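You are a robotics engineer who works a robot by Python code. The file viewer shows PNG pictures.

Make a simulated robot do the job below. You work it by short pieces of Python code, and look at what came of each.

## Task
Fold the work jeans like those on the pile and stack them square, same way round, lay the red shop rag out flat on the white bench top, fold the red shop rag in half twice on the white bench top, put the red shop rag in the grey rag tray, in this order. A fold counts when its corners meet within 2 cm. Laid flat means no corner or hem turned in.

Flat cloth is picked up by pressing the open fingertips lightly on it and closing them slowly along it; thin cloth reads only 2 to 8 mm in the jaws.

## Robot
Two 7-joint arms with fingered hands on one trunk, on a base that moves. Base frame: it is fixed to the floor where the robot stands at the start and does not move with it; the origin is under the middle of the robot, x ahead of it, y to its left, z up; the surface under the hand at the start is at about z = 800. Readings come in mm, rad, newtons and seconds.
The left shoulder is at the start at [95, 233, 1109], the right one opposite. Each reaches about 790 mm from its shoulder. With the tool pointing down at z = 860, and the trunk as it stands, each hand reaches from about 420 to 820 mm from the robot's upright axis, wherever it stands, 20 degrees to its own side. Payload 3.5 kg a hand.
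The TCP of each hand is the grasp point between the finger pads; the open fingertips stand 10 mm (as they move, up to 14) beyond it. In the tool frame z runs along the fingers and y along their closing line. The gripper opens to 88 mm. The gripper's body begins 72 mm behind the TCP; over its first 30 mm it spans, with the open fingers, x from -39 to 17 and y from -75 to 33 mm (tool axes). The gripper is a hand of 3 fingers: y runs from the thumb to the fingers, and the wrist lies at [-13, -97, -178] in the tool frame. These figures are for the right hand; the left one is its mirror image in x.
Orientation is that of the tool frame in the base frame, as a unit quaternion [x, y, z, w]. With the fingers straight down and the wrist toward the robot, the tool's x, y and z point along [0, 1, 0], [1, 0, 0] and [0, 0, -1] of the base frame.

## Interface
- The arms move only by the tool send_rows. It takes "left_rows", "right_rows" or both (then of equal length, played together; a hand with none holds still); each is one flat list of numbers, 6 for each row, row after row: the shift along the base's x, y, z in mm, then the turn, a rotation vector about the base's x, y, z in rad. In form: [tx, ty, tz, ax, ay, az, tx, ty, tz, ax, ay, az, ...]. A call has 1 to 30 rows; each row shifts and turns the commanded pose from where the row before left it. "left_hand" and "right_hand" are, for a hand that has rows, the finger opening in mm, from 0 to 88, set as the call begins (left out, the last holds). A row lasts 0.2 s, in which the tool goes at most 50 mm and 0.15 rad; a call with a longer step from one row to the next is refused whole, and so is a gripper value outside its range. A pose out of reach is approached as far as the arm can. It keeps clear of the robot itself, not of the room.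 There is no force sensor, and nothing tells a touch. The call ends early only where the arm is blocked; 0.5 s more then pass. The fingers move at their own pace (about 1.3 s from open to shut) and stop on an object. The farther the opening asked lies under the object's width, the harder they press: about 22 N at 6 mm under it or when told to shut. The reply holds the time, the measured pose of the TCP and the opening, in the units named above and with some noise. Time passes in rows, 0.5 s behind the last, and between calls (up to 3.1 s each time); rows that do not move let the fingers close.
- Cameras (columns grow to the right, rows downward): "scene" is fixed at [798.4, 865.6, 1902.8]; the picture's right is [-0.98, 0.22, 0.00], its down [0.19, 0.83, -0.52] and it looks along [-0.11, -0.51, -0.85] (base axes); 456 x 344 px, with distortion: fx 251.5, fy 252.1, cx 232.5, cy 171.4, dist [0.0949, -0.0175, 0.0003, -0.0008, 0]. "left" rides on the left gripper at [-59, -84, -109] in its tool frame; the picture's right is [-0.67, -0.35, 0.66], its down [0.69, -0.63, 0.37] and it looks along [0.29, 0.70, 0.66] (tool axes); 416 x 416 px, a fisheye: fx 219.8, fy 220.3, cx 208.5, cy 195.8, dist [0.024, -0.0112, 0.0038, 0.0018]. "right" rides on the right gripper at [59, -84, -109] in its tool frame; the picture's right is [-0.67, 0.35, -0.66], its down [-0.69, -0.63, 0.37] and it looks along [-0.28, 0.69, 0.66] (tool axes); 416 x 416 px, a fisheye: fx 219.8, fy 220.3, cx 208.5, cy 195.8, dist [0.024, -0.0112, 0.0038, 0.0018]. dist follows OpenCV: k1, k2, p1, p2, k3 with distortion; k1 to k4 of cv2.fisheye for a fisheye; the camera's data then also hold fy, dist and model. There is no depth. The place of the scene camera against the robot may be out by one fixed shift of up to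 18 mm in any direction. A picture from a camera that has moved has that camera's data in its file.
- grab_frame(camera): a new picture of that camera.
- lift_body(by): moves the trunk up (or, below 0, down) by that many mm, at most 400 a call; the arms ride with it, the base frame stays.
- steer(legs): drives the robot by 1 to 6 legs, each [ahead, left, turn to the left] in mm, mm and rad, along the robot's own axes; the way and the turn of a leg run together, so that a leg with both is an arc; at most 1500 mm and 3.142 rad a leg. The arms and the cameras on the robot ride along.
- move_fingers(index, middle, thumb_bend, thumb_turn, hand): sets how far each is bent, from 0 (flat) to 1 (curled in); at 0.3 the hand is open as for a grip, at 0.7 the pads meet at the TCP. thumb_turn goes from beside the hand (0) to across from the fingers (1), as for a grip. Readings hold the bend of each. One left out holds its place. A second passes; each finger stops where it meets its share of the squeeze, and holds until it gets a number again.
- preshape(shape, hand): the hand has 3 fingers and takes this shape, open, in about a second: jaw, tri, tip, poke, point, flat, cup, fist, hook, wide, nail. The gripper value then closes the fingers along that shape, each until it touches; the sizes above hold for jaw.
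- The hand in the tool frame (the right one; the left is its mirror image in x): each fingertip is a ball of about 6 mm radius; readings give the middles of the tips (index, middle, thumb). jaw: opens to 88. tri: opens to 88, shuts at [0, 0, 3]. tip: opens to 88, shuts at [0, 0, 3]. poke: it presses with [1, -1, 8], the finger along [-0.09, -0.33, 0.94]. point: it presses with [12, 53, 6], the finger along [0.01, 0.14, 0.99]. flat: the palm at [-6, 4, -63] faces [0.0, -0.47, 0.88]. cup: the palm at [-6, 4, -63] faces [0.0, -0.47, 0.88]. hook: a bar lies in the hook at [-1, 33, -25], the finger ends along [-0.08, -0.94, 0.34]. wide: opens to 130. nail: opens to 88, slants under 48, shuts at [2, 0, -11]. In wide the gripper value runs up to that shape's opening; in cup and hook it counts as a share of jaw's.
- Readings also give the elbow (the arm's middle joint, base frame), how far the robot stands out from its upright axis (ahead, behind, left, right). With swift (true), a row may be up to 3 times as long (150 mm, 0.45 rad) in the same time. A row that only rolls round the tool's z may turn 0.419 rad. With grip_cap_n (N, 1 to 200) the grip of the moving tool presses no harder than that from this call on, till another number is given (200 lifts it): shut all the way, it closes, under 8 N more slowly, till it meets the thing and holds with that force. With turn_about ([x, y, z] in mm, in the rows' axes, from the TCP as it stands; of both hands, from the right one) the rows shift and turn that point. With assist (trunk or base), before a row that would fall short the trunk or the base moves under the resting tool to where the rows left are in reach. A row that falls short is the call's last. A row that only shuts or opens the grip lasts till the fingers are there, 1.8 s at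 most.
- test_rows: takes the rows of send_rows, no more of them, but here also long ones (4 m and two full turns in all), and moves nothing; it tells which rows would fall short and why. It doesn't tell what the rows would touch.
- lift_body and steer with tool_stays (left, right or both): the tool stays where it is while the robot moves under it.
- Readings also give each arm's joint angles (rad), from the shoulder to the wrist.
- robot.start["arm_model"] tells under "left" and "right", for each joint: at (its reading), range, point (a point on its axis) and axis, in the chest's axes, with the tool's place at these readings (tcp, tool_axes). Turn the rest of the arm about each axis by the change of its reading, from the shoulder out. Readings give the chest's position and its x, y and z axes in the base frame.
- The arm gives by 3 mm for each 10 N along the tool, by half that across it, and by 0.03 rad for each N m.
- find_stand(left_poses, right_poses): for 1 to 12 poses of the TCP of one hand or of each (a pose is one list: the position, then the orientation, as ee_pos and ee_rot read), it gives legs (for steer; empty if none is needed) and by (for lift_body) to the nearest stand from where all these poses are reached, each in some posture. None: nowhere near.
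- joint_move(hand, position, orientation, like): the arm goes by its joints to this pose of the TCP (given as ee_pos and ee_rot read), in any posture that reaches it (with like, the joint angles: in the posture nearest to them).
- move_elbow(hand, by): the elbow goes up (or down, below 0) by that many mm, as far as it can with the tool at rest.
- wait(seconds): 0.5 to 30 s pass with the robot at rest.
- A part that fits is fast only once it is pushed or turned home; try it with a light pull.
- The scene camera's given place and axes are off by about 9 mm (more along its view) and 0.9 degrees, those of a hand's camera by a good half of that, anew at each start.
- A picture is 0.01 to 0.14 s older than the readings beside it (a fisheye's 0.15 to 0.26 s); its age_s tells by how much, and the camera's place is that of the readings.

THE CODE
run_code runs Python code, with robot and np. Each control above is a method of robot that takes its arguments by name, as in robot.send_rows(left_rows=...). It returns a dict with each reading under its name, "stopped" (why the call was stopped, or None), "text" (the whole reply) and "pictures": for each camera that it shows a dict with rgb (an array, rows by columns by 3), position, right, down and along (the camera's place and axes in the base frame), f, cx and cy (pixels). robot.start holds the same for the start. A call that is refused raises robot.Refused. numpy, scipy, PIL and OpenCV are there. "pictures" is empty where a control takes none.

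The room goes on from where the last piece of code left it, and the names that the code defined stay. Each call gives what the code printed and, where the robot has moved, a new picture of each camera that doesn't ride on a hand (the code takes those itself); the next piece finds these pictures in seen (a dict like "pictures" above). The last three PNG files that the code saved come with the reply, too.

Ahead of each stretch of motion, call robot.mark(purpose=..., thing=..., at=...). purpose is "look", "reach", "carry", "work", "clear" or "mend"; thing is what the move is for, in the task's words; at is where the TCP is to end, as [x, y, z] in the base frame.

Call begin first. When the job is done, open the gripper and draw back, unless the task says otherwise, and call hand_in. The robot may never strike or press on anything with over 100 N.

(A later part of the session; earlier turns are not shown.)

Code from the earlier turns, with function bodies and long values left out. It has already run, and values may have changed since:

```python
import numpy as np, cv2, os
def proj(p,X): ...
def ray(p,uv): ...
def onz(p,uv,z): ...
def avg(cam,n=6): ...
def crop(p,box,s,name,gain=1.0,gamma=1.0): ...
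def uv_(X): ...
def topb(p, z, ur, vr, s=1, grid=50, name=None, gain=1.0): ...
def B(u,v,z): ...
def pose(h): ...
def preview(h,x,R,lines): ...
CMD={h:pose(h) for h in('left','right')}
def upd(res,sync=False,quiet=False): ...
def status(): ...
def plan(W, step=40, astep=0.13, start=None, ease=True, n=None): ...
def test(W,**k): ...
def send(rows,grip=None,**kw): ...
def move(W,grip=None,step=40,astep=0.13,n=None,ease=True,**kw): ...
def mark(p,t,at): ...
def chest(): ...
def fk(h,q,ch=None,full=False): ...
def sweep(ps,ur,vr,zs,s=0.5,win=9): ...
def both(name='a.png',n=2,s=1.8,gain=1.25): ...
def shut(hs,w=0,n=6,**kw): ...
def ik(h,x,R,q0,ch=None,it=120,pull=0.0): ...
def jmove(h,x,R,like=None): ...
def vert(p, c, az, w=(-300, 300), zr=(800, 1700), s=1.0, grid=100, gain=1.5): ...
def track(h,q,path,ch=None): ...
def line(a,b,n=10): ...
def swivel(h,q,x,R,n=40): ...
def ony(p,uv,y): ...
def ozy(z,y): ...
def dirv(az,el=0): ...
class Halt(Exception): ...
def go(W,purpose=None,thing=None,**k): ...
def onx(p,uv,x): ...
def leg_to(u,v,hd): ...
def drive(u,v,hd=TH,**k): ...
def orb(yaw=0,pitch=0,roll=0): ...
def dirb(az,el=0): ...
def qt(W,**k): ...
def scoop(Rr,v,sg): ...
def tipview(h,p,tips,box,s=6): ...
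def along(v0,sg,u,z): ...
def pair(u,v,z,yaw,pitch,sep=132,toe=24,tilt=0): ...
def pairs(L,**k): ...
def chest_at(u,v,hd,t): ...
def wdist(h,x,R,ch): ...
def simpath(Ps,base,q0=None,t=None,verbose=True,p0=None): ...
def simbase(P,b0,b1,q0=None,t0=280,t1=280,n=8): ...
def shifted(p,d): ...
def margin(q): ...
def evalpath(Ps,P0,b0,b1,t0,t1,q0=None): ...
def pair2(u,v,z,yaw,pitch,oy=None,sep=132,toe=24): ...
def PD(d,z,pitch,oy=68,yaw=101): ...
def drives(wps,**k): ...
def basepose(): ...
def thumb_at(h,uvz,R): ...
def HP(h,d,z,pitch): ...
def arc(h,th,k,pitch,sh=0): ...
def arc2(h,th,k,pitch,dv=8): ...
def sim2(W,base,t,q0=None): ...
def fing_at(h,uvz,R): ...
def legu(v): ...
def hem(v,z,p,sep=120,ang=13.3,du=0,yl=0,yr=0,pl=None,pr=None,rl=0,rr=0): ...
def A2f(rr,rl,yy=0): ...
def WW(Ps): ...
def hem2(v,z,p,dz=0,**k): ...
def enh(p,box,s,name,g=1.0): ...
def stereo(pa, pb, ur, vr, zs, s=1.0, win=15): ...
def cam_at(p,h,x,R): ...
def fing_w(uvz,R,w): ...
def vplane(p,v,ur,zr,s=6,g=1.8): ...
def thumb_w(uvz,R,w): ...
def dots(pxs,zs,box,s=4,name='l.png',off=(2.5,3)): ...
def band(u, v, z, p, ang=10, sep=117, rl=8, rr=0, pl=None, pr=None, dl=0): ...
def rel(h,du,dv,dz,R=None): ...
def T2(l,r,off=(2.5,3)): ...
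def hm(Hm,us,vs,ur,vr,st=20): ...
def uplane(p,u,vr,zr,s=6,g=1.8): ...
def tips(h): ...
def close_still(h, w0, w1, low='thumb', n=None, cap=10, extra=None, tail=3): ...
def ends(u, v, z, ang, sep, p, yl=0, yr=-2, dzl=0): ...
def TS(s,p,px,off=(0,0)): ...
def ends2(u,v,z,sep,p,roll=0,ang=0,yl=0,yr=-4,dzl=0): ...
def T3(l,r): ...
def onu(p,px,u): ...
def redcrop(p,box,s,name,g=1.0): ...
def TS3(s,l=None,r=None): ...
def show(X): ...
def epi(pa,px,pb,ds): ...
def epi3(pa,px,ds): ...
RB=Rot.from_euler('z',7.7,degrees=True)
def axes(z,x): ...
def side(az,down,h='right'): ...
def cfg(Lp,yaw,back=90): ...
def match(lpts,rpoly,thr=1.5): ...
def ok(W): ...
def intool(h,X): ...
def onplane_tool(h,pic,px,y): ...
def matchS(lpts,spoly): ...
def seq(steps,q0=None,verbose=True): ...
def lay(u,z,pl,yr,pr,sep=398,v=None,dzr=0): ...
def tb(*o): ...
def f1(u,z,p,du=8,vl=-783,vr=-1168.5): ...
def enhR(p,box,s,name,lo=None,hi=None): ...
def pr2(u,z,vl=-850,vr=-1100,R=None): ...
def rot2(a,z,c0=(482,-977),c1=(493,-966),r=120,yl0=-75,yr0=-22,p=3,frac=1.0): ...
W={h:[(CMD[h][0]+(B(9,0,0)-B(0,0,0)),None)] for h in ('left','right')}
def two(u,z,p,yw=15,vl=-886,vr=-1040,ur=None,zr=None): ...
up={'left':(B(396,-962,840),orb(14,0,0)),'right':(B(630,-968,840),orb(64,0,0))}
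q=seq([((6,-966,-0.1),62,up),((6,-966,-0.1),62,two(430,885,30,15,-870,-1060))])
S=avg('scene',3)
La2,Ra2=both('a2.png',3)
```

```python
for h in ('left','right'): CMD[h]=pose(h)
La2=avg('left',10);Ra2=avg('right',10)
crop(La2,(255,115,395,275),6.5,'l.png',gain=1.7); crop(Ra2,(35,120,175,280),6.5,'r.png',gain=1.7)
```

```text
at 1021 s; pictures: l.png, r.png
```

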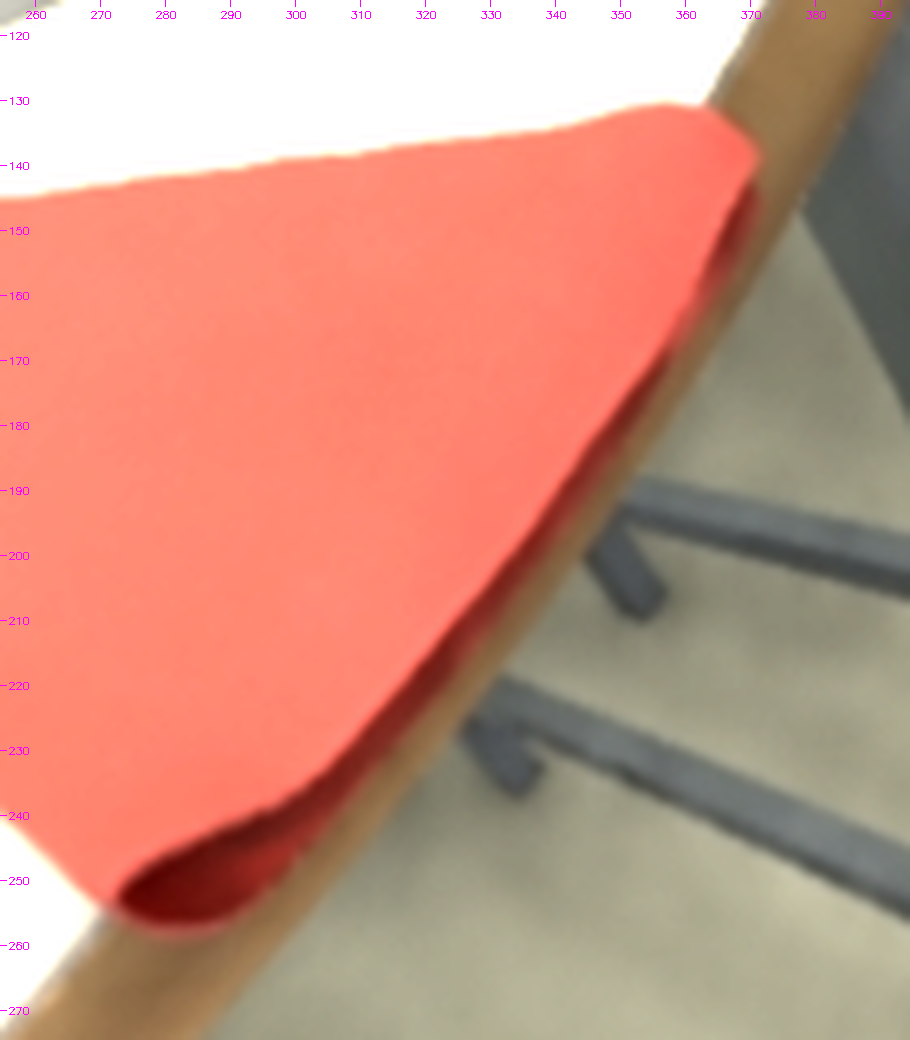

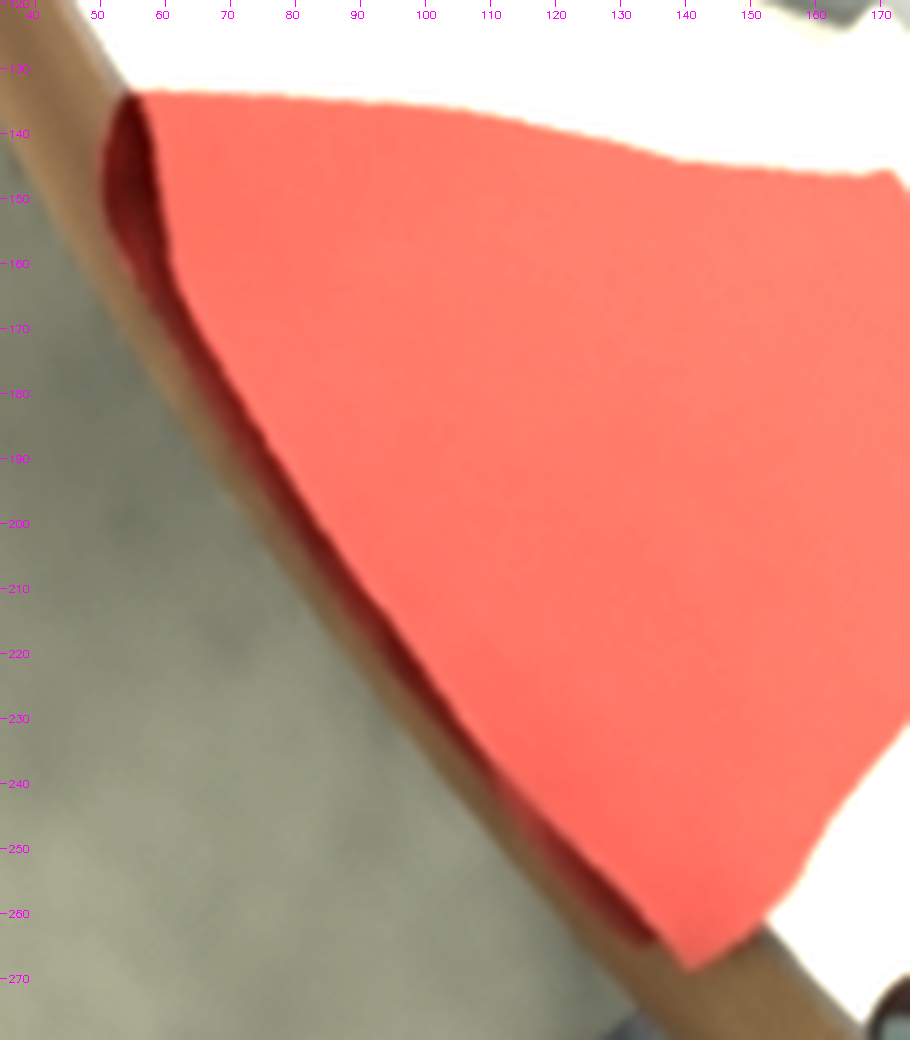

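```python
print('upper corner',T3((371.7,138.5),(141,269)))
print('lower corner',T3((371.7,145),(133.5,265.5)))
print('fold end',T3((272,253.5),(55.5,133.5)))
print('side at edge',T3((363,130.5),(152,261)))
print('upper edge');match([(280,246),(297,238),(320,215),(345,184),(358,167),(366,150)],[(55.5,133.5),(59,143),(61,160),(67,172),(85,201),(105,231),(118,245),(141,269)])
print('lower edge');match([(283,259),(295,253),(310,238),(330,213),(350,183),(362,165),(368,153)],[(55.5,133.5),(50.5,145),(52,156),(60,171),(78,200),(100,229),(118,252),(133.5,265.5)])
for px in [(255,274),(270,255),(364,129),(373,114)]: print('L edge',np.round(uv_(onz(La2,px,800))))
for px in [(46,120),(55,133),(152,261),(168,279)]: print('R edge',np.round(uv_(onz(Ra2,px,800))))
print('slab bottom',np.round(uv_(onu(La2,(320,232),313))),np.round(uv_(onu(Ra2,(100,239),315))))
print('far corners',T3((374/1.8,341/1.8),((1060-749)/1.8,263/1.8)),T3((441/1.8,267/1.8),((1124-749)/1.8,346/1.8)))
```

```text
upper corner (array([  291., -1050.,   797.]), [1.3, 1.3])
lower corner (array([  289., -1043.,   794.]), [1.6, 1.6])
fold end (array([ 291., -881.,  814.]), [2.4, 2.4])
side at edge (array([  299., -1052.,   809.]), [1.5, 1.5])
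upper edge
(280, 246) (array([ 303., -892.,  801.]), [0.0, 0.0])
(297, 238) (array([ 337., -913.,  764.]), [0.0, 0.0])
(320, 215) (array([ 382., -967.,  722.]), [0.0, 0.0])
(345, 184) (array([ 310., -994.,  779.]), [1.1, 1.1])
(358, 167) (array([  276., -1000.,   806.]), [1.9, 1.9])
(366, 150) (array([  256., -1005.,   823.]), [0.8, 0.8])
lower edge
(283, 259) (array([ 306., -883.,  784.]), [0.0, 0.0])
(295, 253) (array([ 787., -910.,  374.]), [0.0, 0.0])
(310, 238) (array([ 351., -926.,  738.]), [2.2, 2.2])
(330, 213) (array([ 295., -952.,  786.]), [2.2, 2.2])
(350, 183) (array([  340., -1018.,   748.]), [1.3, 1.3])
(362, 165) (array([  298., -1022.,   783.]), [1.4, 1.4])
(368, 153) (array([  277., -1022.,   802.]), [0.8, 0.8])
L edge [ 303. -853.  800.]
L edge [ 307. -878.  800.]
L edge [  308. -1063.   800.]
L edge [  308. -1092.   800.]
R edge [ 312. -836.  800.]
R edge [ 314. -861.  800.]
R edge [  313. -1053.   800.]
R edge [  312. -1079.   800.]
slab bottom [ 185. -968.  762.] [  179. -1029.   762.]
far corners (array([ 731., -878.,  808.]), [4.0, 4.0]) (array([  767., -1047.,   794.]), [1.1, 1.1])
at 1021 s; pictures: none, as the robot has not moved
```

```python
def tcp_for_thumb(uvz,R,w): return B(*uvz)-R.apply([0,-(w/2+6),3])
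RL2,RR2=orb(-15,62,0),orb(15,62,0)
def th2(u,z,w=56,vl=-897,vr=-1029,ur=None):
    return {'left':(tcp_for_thumb((u,vl+3,z),RL2,w),RL2),'right':(tcp_for_thumb((u if ur is None else ur,vr-3,z),RR2,w),RR2)}
Ps=[th2(250,785),th2(275,769),th2(299,769)]
print(qt(WW(Ps+[th2(303,803)]),n=16))
go(WW(Ps),'reach','red shop rag near end',grip={'left':56,'right':56},n=13)
status(); print(np.round(tips('left'),1),np.round(tips('right'),1))
La2,Ra2=both('a2.png',3)
crop(La2,(150,130,330,310),5,'l.png',gain=1.7); crop(Ra2,(90,130,270,310),5,'r.png',gain=1.7)
```

```text
every row is in reach
left [ 432.5 -847.3  799. ] bench [ 315.1 -897.6  799. ] w 52.9 err [ 3.2  0.3 -1.4] 0.004 elbow [187.5, -593.5, 980.4] q [ 0.91  0.61 -1.78  1.65 -0.55 -1.76  2.76]
right [ 448.  -977.8  798.7] bench [  312.9 -1029.    798.7] w 55.5 err [ 1.1 -0.3 -1.7] 0.006 elbow [90.6, -1282.4, 870.9] q [ 0.16  0.33 -0.76  1.63 -1.64 -0.71  2.27]
t 1023.8 base [-35.4, -981.7, 0.141] trunk [-240.0, 214.0] chest [-24.0, -979.3, 1164.1]
[[ 331.  -907.2  826.6]
 [ 335.2 -893.9  826.5]
 [ 301.2 -894.   768. ]] [[  329.5 -1019.4   827.8]
 [  333.9 -1033.    827.2]
 [  300.4 -1032.5   766.1]]
at 1024 s; pictures: scene, a2.png, l.png, r.png
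```

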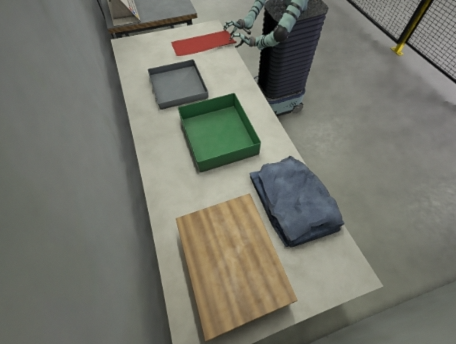

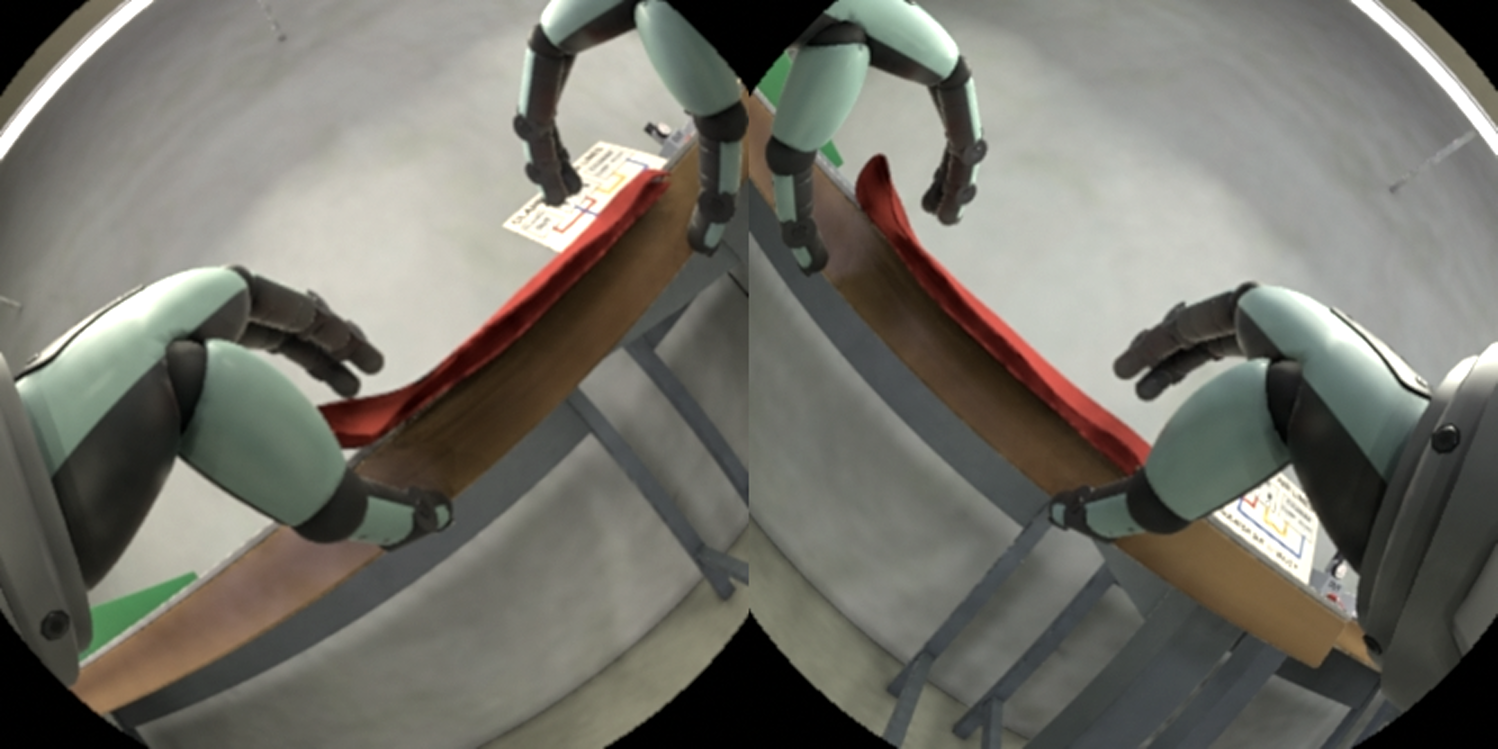

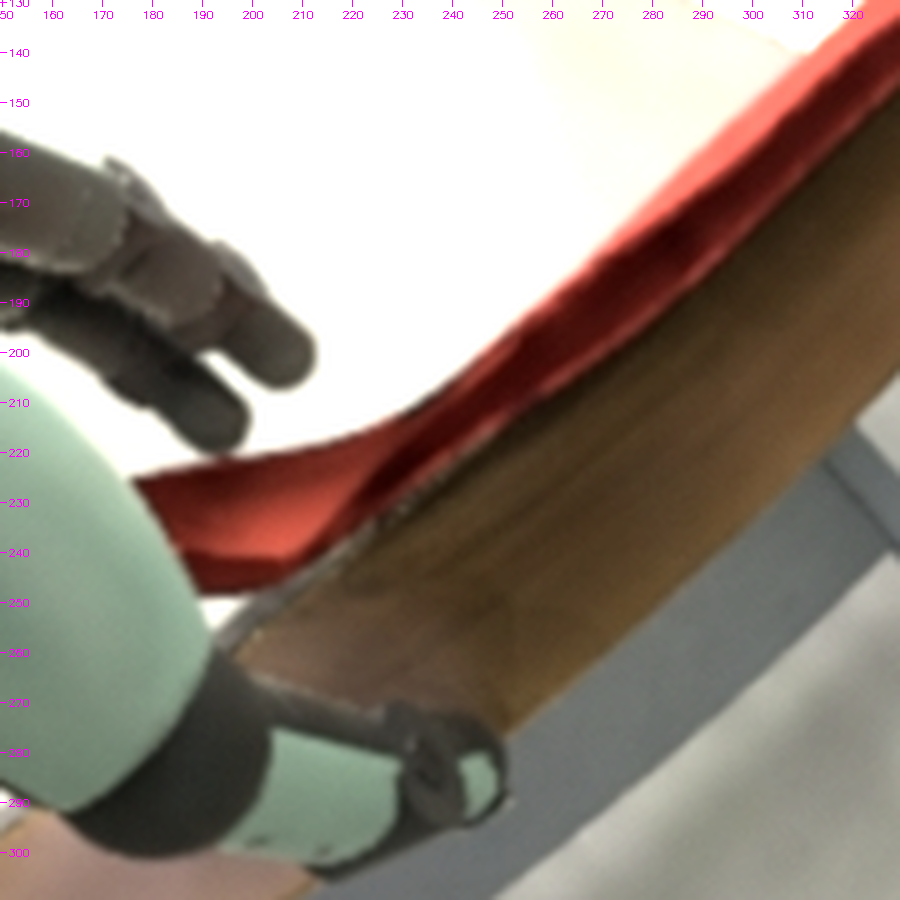

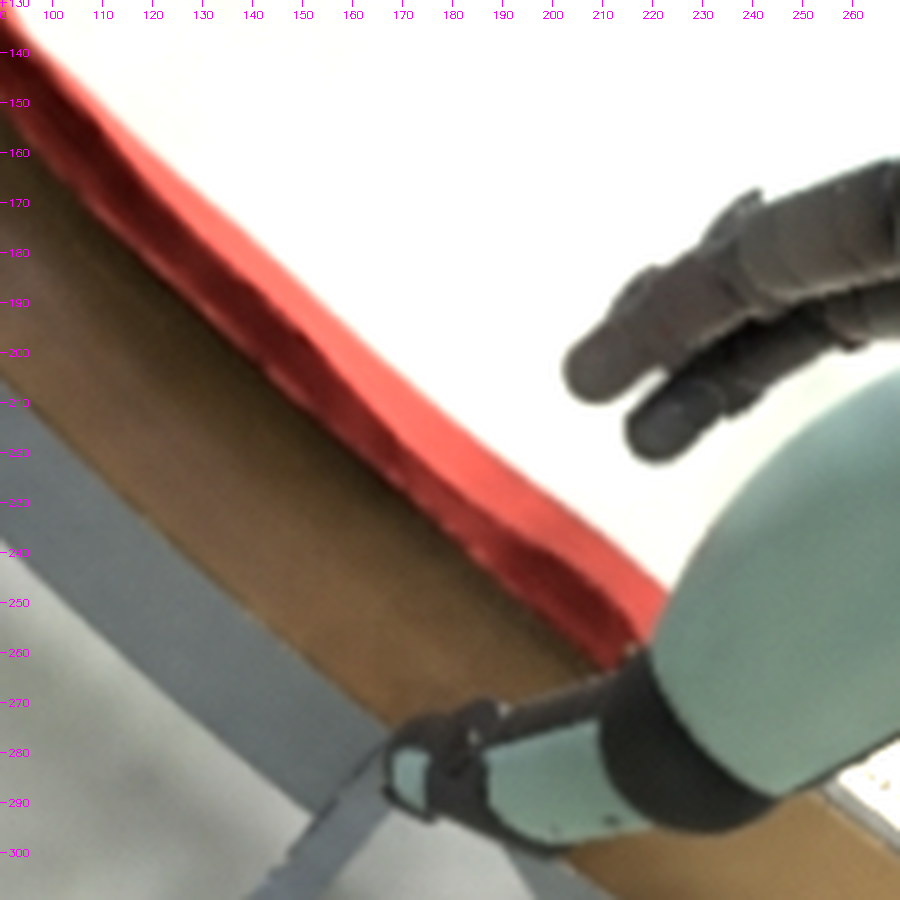

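```python
go(WW([th2(299,790,ur=300),th2(301.5,806,ur=303)]),'reach','red shop rag near end',n=5)
status(); print(np.round(tips('left'),1),np.round(tips('right'),1))
La2,Ra2=both('a2.png',3)
crop(La2,(150,150,330,330),5,'l.png',gain=1.7); crop(Ra2,(90,150,270,330),5,'r.png',gain=1.7)
```

```text
left [ 435.4 -847.7  835.2] bench [ 317.9 -898.4  835.2] w 52.9 err [ 3.6 -0.5 -2.2] 0.006 elbow [190.9, -577.9, 1000.8] q [ 0.95  0.68 -1.74  1.79 -0.51 -1.76  2.67]
right [ 450.6 -978.3  834.3] bench [  315.5 -1029.9   834.3] w 55.5 err [-0.2 -1.3 -3.1] 0.004 elbow [80.4, -1279.9, 865.8] q [ 0.12  0.32 -0.69  1.76 -1.54 -0.61  2.05]
t 1025.1 base [-35.4, -981.7, 0.141] trunk [-240.0, 214.0] chest [-23.9, -979.3, 1163.9]
[[ 333.8 -908.   862.8]
 [ 338.1 -894.6  862.6]
 [ 303.9 -894.8  804.2]] [[  331.9 -1020.1   863.3]
 [  336.3 -1033.7   862.8]
 [  302.9 -1033.5   801.7]]
at 1025 s; pictures: scene, a2.png, l.png, r.png
```

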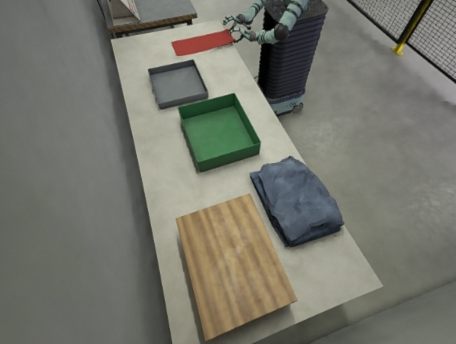

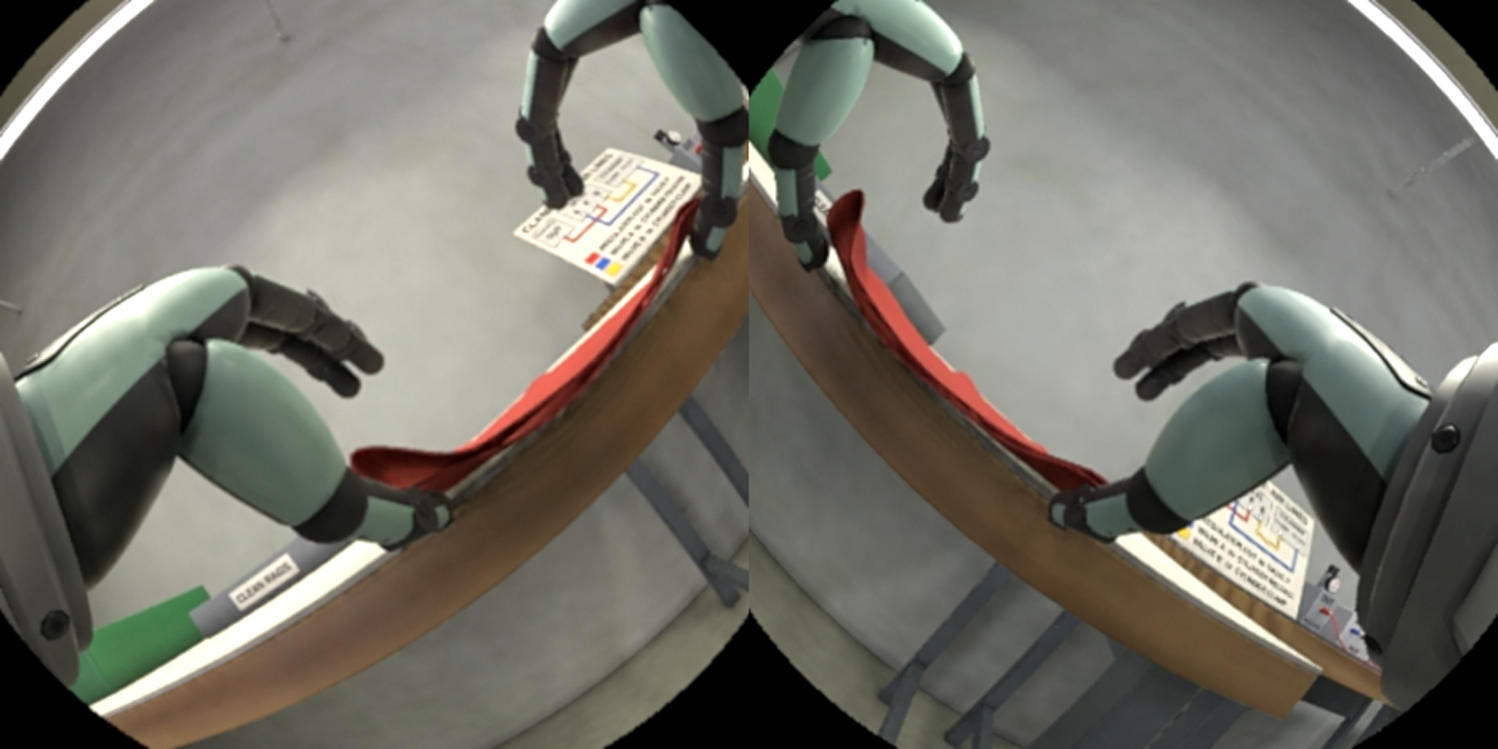

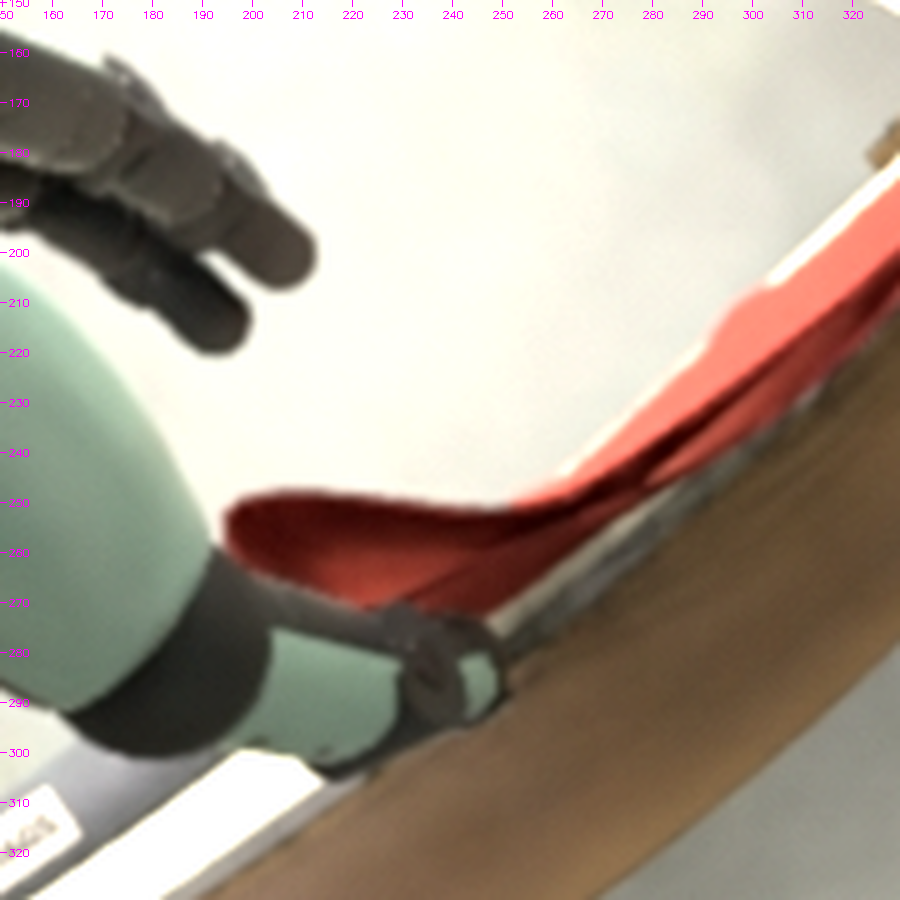

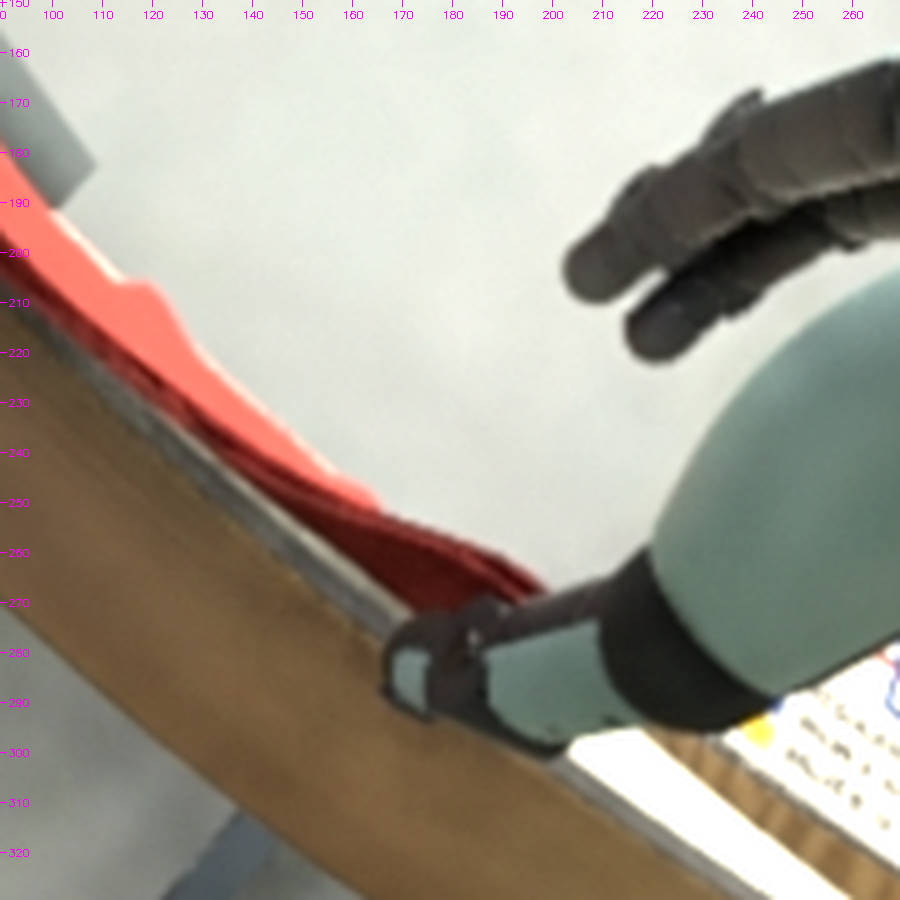

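```python
La2=avg('left',6);Ra2=avg('right',6)
crop(La2,(350,85,416,165),12,'l.png',gain=1.9); crop(Ra2,(10,85,90,175),11,'r.png',gain=1.9)
for r in [(60,105.5),(62,106),(57,106)]: print('fold end',T3((194.5,253),r))
print('R thumb in L',proj(La2,B(*tips('right')[2])),'L thumb in R',proj(Ra2,B(*tips('left')[2])))
for u in (286,292,298):
    print(u,'corner on L ray',[np.round(uv_(np.array(La2['position'])+ray(La2,(388,110.5))*d if not isinstance(ray(La2,(388,110.5)),tuple) else 0)) for d in (150,160,170)])
    break
```

```text
fold end (array([ 308., -884.,  833.]), [0.7, 0.7])
fold end (array([ 311., -883.,  834.]), [1.2, 1.2])
fold end (array([ 305., -884.,  832.]), [0.2, 0.2])
R thumb in L [383.67959466 136.29626876] L thumb in R [ 36.11129848 138.69445278]
286 corner on L ray [array([  276., -1028.,   811.]), array([  283., -1035.,   811.]), array([  290., -1042.,   811.])]
at 1025 s; pictures: l.png, r.png
```

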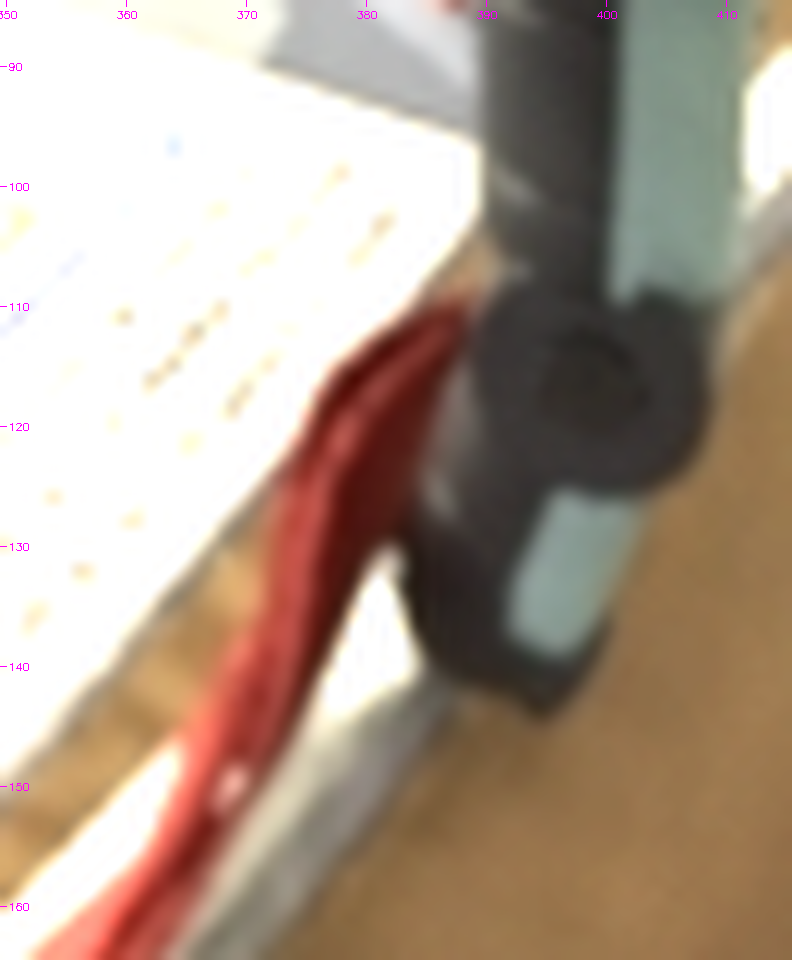

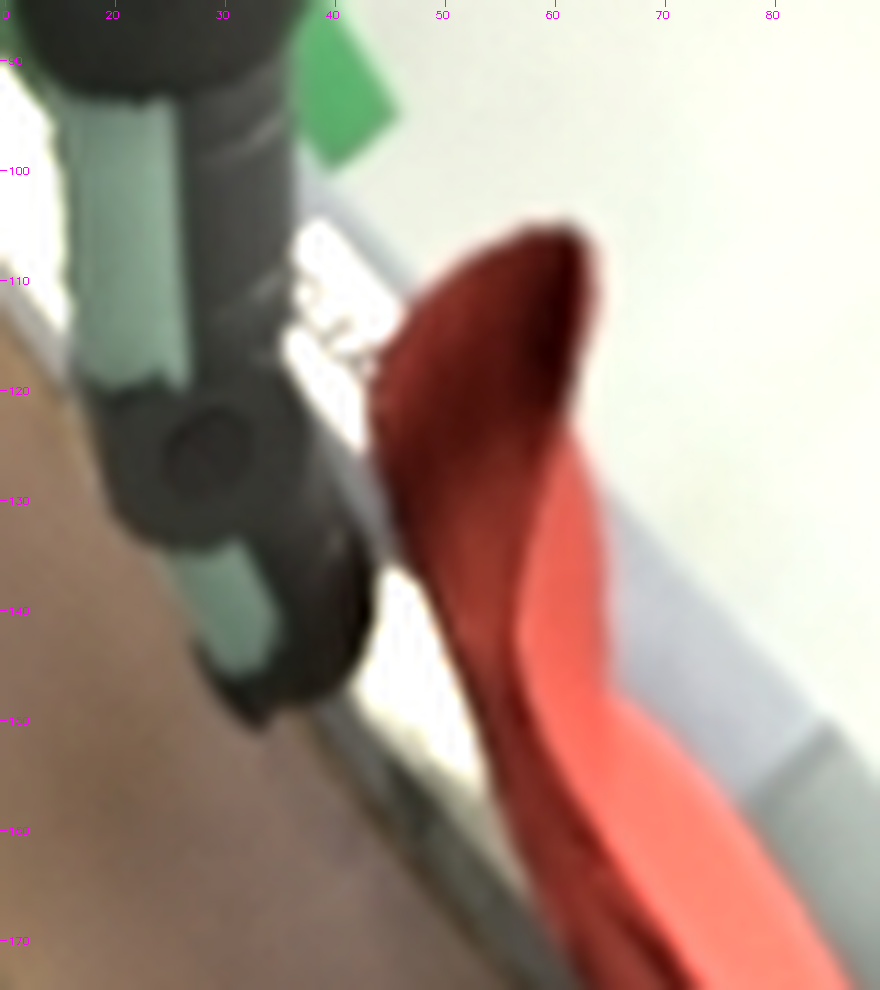

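```python
tl=tcp_for_thumb((303,-895,808.5),RL2,1); tr=tcp_for_thumb((305.5,-1031,809),RR2,1)
rows={}
for h,t in (('left',tl),('right',tr)):
    d=t-CMD[h][0]; r=np.zeros((7,6)); r[:4,:3]=d/4; rows[h]=r; print(h,np.round(RB.inv().apply(d),1))
mark('reach','red shop rag near end',tl)
send(rows,grip={'left':0,'right':0},grip_cap_n=18)
status(); print(np.round(tips('left'),1),np.round(tips('right'),1))
La2,Ra2=both('a2.png',3)
crop(La2,(150,150,330,330),5,'l.png',gain=1.7); crop(Ra2,(90,150,270,330),5,'r.png',gain=1.7)
```

```text
left [-11.    2.3 -21.8]
right [-10.   -2.3 -21.3]
left [ 422.6 -846.8  815. ] bench [ 305.3 -895.8  815. ] w 9.6 err [ 2.  -0.4 -0.6] 0.006 elbow [180.7, -577.9, 981.7] q [ 0.9   0.65 -1.75  1.74 -0.56 -1.76  2.7 ]
right [ 441.8 -978.8  815.5] bench [  306.7 -1029.2   815.5] w 7.1 err [ 0.5  1.8 -0.6] 0.006 elbow [80.9, -1287.1, 866.7] q [ 0.12  0.34 -0.73  1.71 -1.62 -0.67  2.18]
t 1027.0 base [-35.4, -981.7, 0.141] trunk [-240.0, 214.0] chest [-24.0, -979.3, 1163.9]
[[ 310.4 -902.4  819.1]
 [ 314.2 -888.7  820.8]
 [ 299.5 -894.2  800.6]] [[  311.9 -1022.6   821.6]
 [  315.5 -1036.4   820. ]
 [  303.4 -1031.    802.7]]
at 1028 s; pictures: scene, a2.png, l.png, r.png
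```

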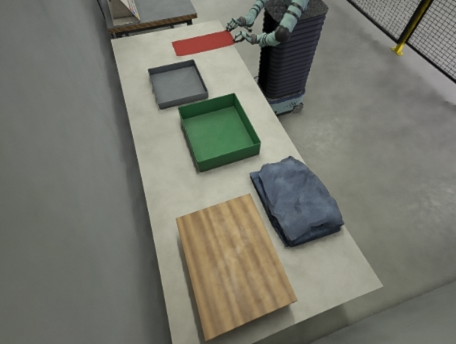

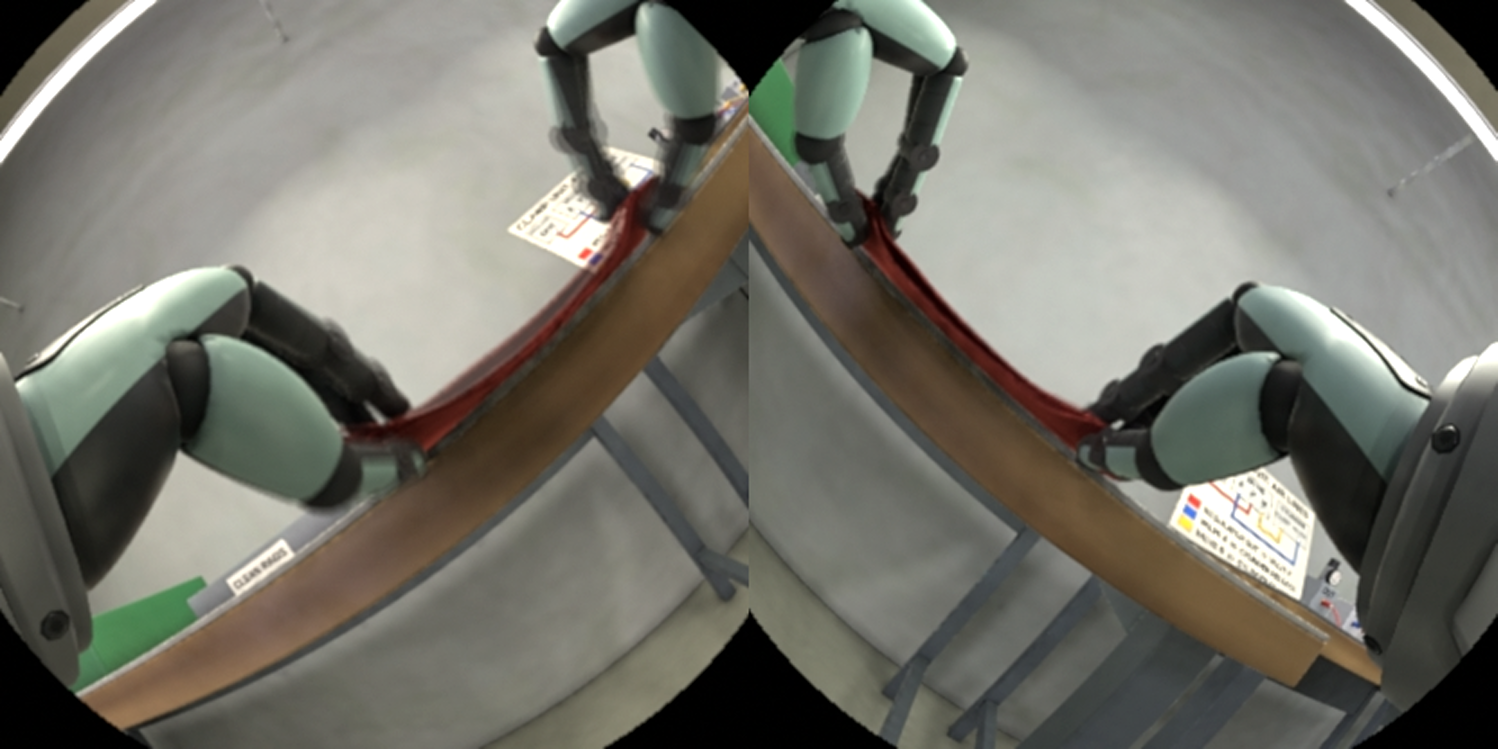

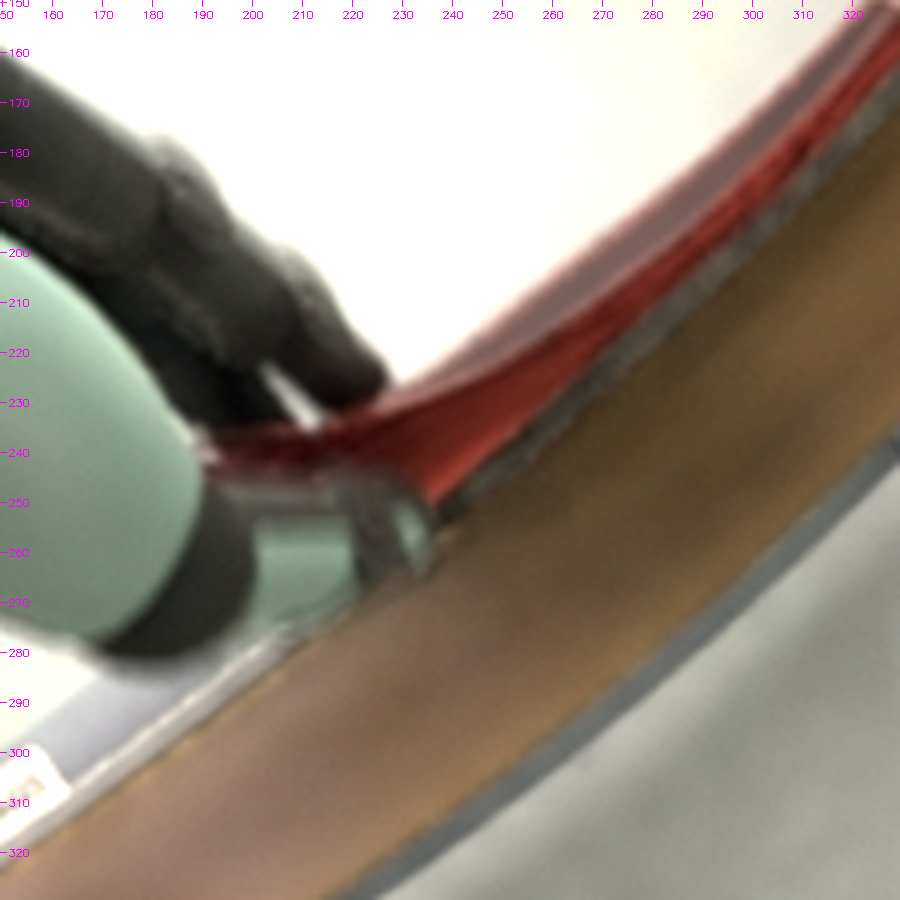

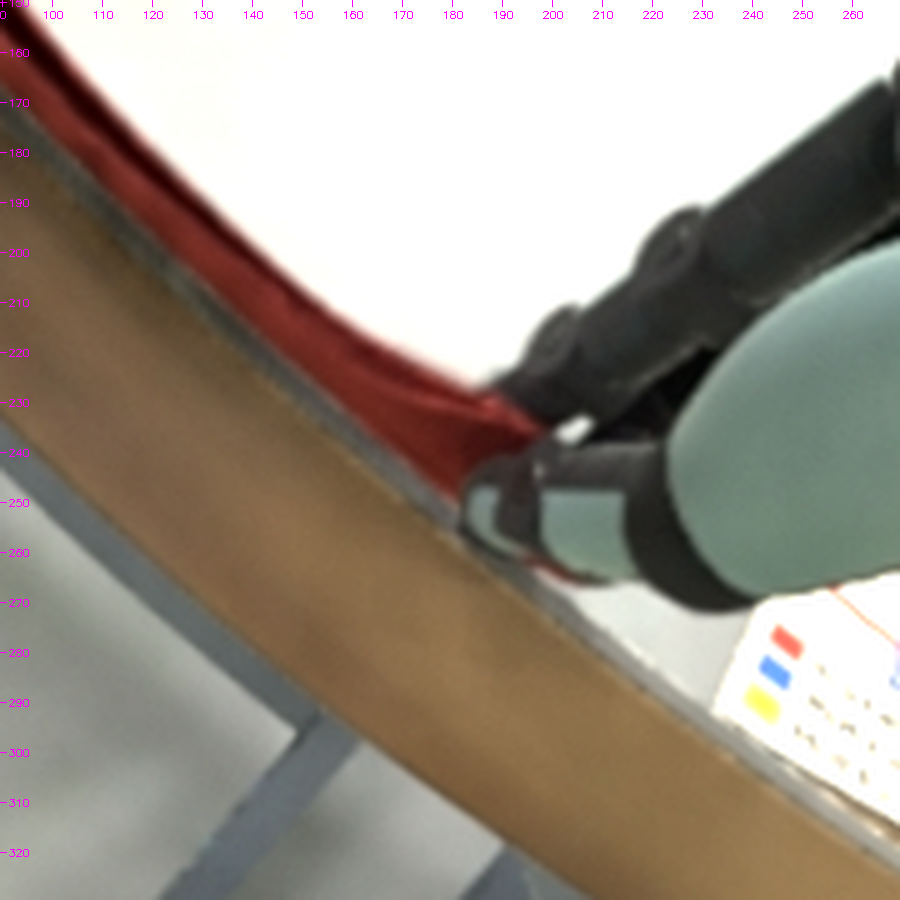

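```python
upd(robot.wait(seconds=0.5))
status(); print(np.round(tips('left'),1),np.round(tips('right'),1))
La2,Ra2=both('a2.png',4)
crop(La2,(170,70,416,290),4,'l.png',gain=1.7); crop(Ra2,(0,70,246,290),4,'r.png',gain=1.7)
```

```text
left [ 422.6 -846.9  815. ] bench [ 305.3 -895.9  815. ] w 0.1 err [ 2.  -0.5 -0.6] 0.004 elbow [180.7, -577.9, 981.7] q [ 0.9   0.65 -1.75  1.74 -0.56 -1.76  2.7 ]
right [ 441.8 -978.7  815.5] bench [  306.7 -1029.1   815.5] w 0.0 err [ 0.5  1.9 -0.6] 0.005 elbow [80.9, -1287.1, 866.7] q [ 0.12  0.34 -0.73  1.7  -1.62 -0.67  2.19]
t 1028.7 base [-35.4, -981.7, 0.141] trunk [-240.0, 214.0] chest [-24.0, -979.3, 1163.9]
[[ 307.9 -902.   815. ]
 [ 310.9 -888.   813.2]
 [ 303.6 -894.4  805.3]] [[  308.6 -1024.    816.1]
 [  312.4 -1036.4   814. ]
 [  305.4 -1029.6   807.2]]
at 1029 s; pictures: scene, a2.png, l.png, r.png
```

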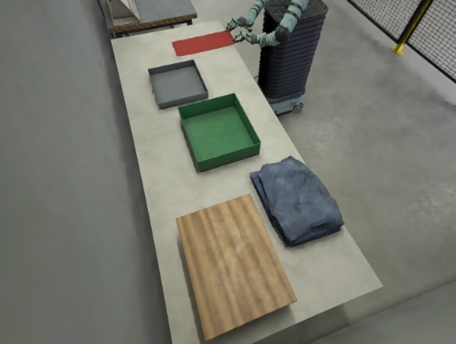

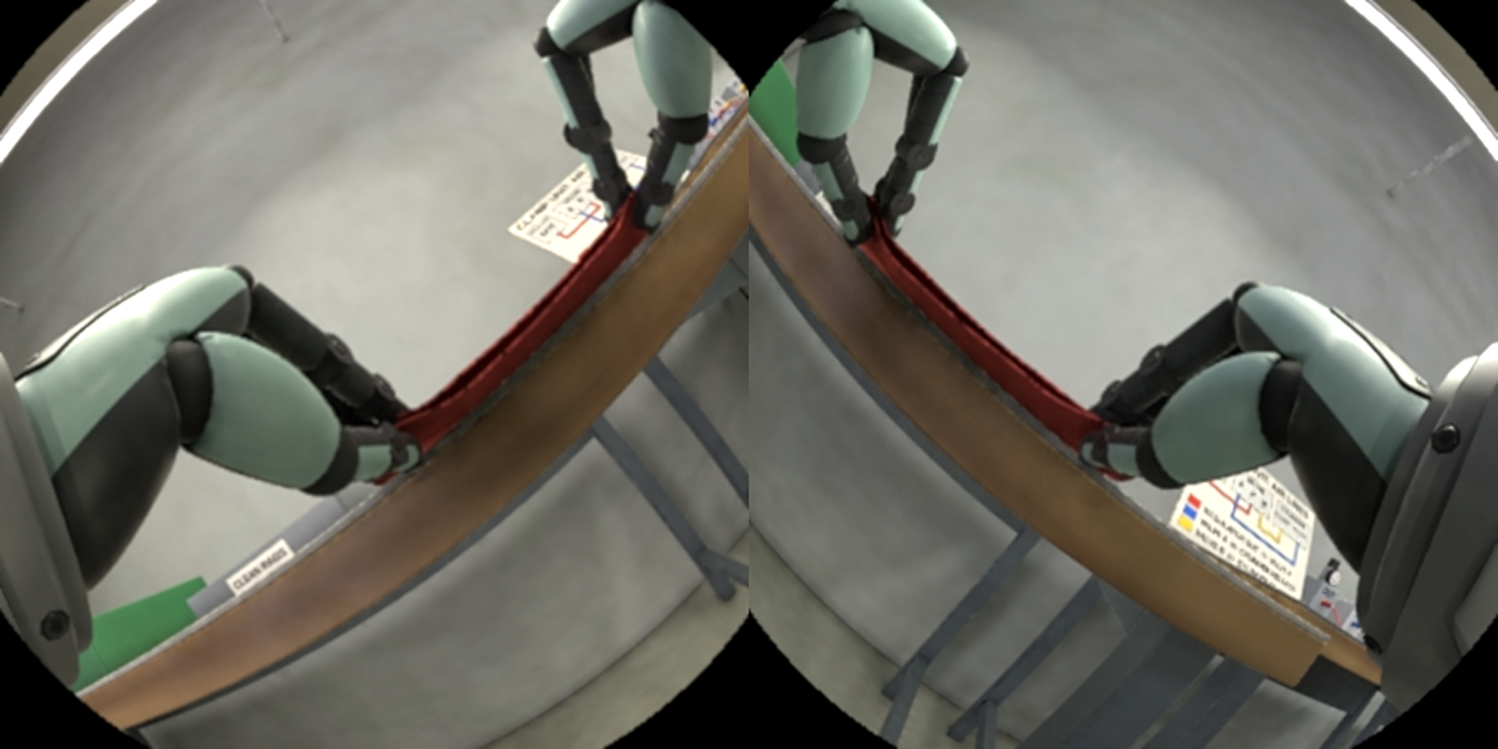

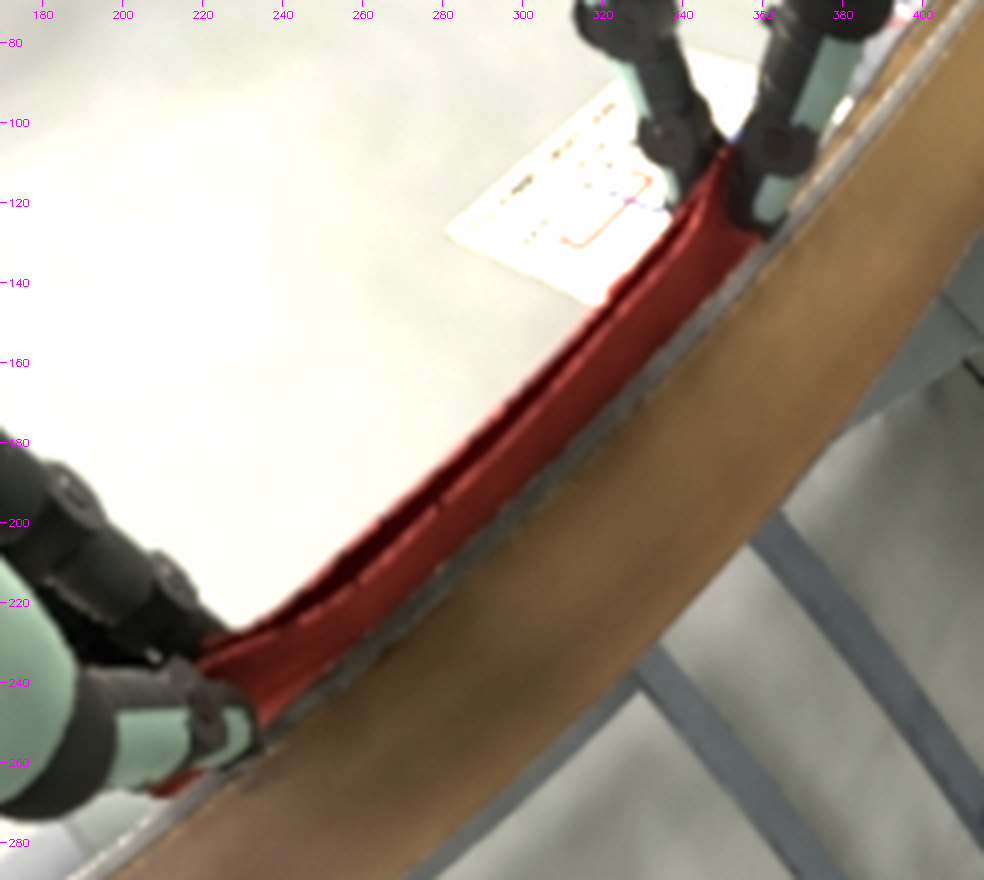

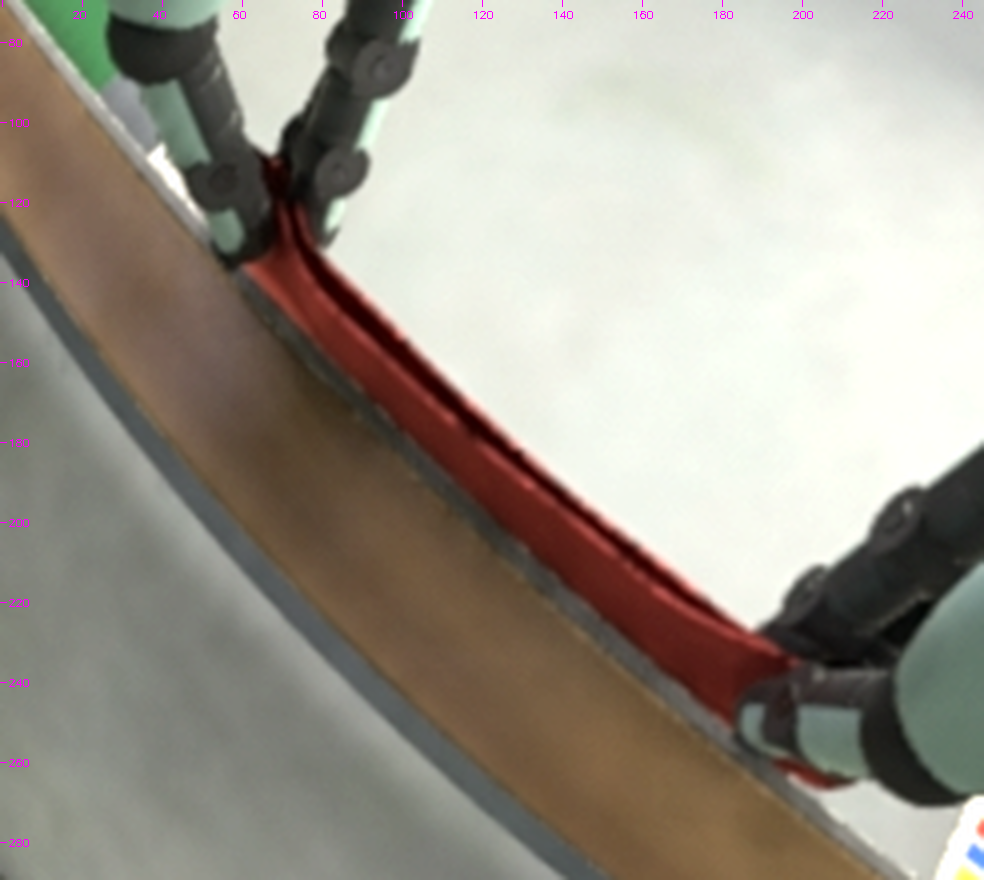

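```python
def g2(u,z,p,vl=-895.5,vr=-1030,yw=15,du=0): return {'left':(B(u-1+du/2,vl,z),orb(-yw,p,0)),'right':(B(u+1-du/2,vr,z),orb(yw,p,0))}
Ps=[g2(306,850,48),g2(325,895,30),g2(378,948,14),g2(445,992,4)]
print(qt(WW(Ps),n=15))
go(WW(Ps),'work','red shop rag second fold',n=15)
status()
S=avg('scene',3);La2,Ra2=both('a2.png',3); crop(S,(160,0,260,80),10,'s.png',gain=1.2)
```

```text
every row is in reach
left [ 563.5 -828.7  992.5] bench [ 447.4 -896.7  992.5] w 0.1 err [ 3.5 -0.8  0.5] 0.004 elbow [263.0, -596.3, 1229.3] q [ 1.74  0.83 -1.57  1.58  1.39 -1.05  1.39]
right [ 581.6 -959.7  992.2] bench [  447.8 -1029.    992.2] w 0.0 err [1.6 1.3 0.2] 0.003 elbow [311.7, -1181.2, 1001.3] q [ 1.03  0.22 -0.27  1.54  0.95 -1.95  0.98]
t 1032.2 base [-35.4, -981.7, 0.141] trunk [-240.0, 214.0] chest [-22.1, -979.9, 1164.1]
at 1033 s; pictures: scene, a2.png, s.png
```

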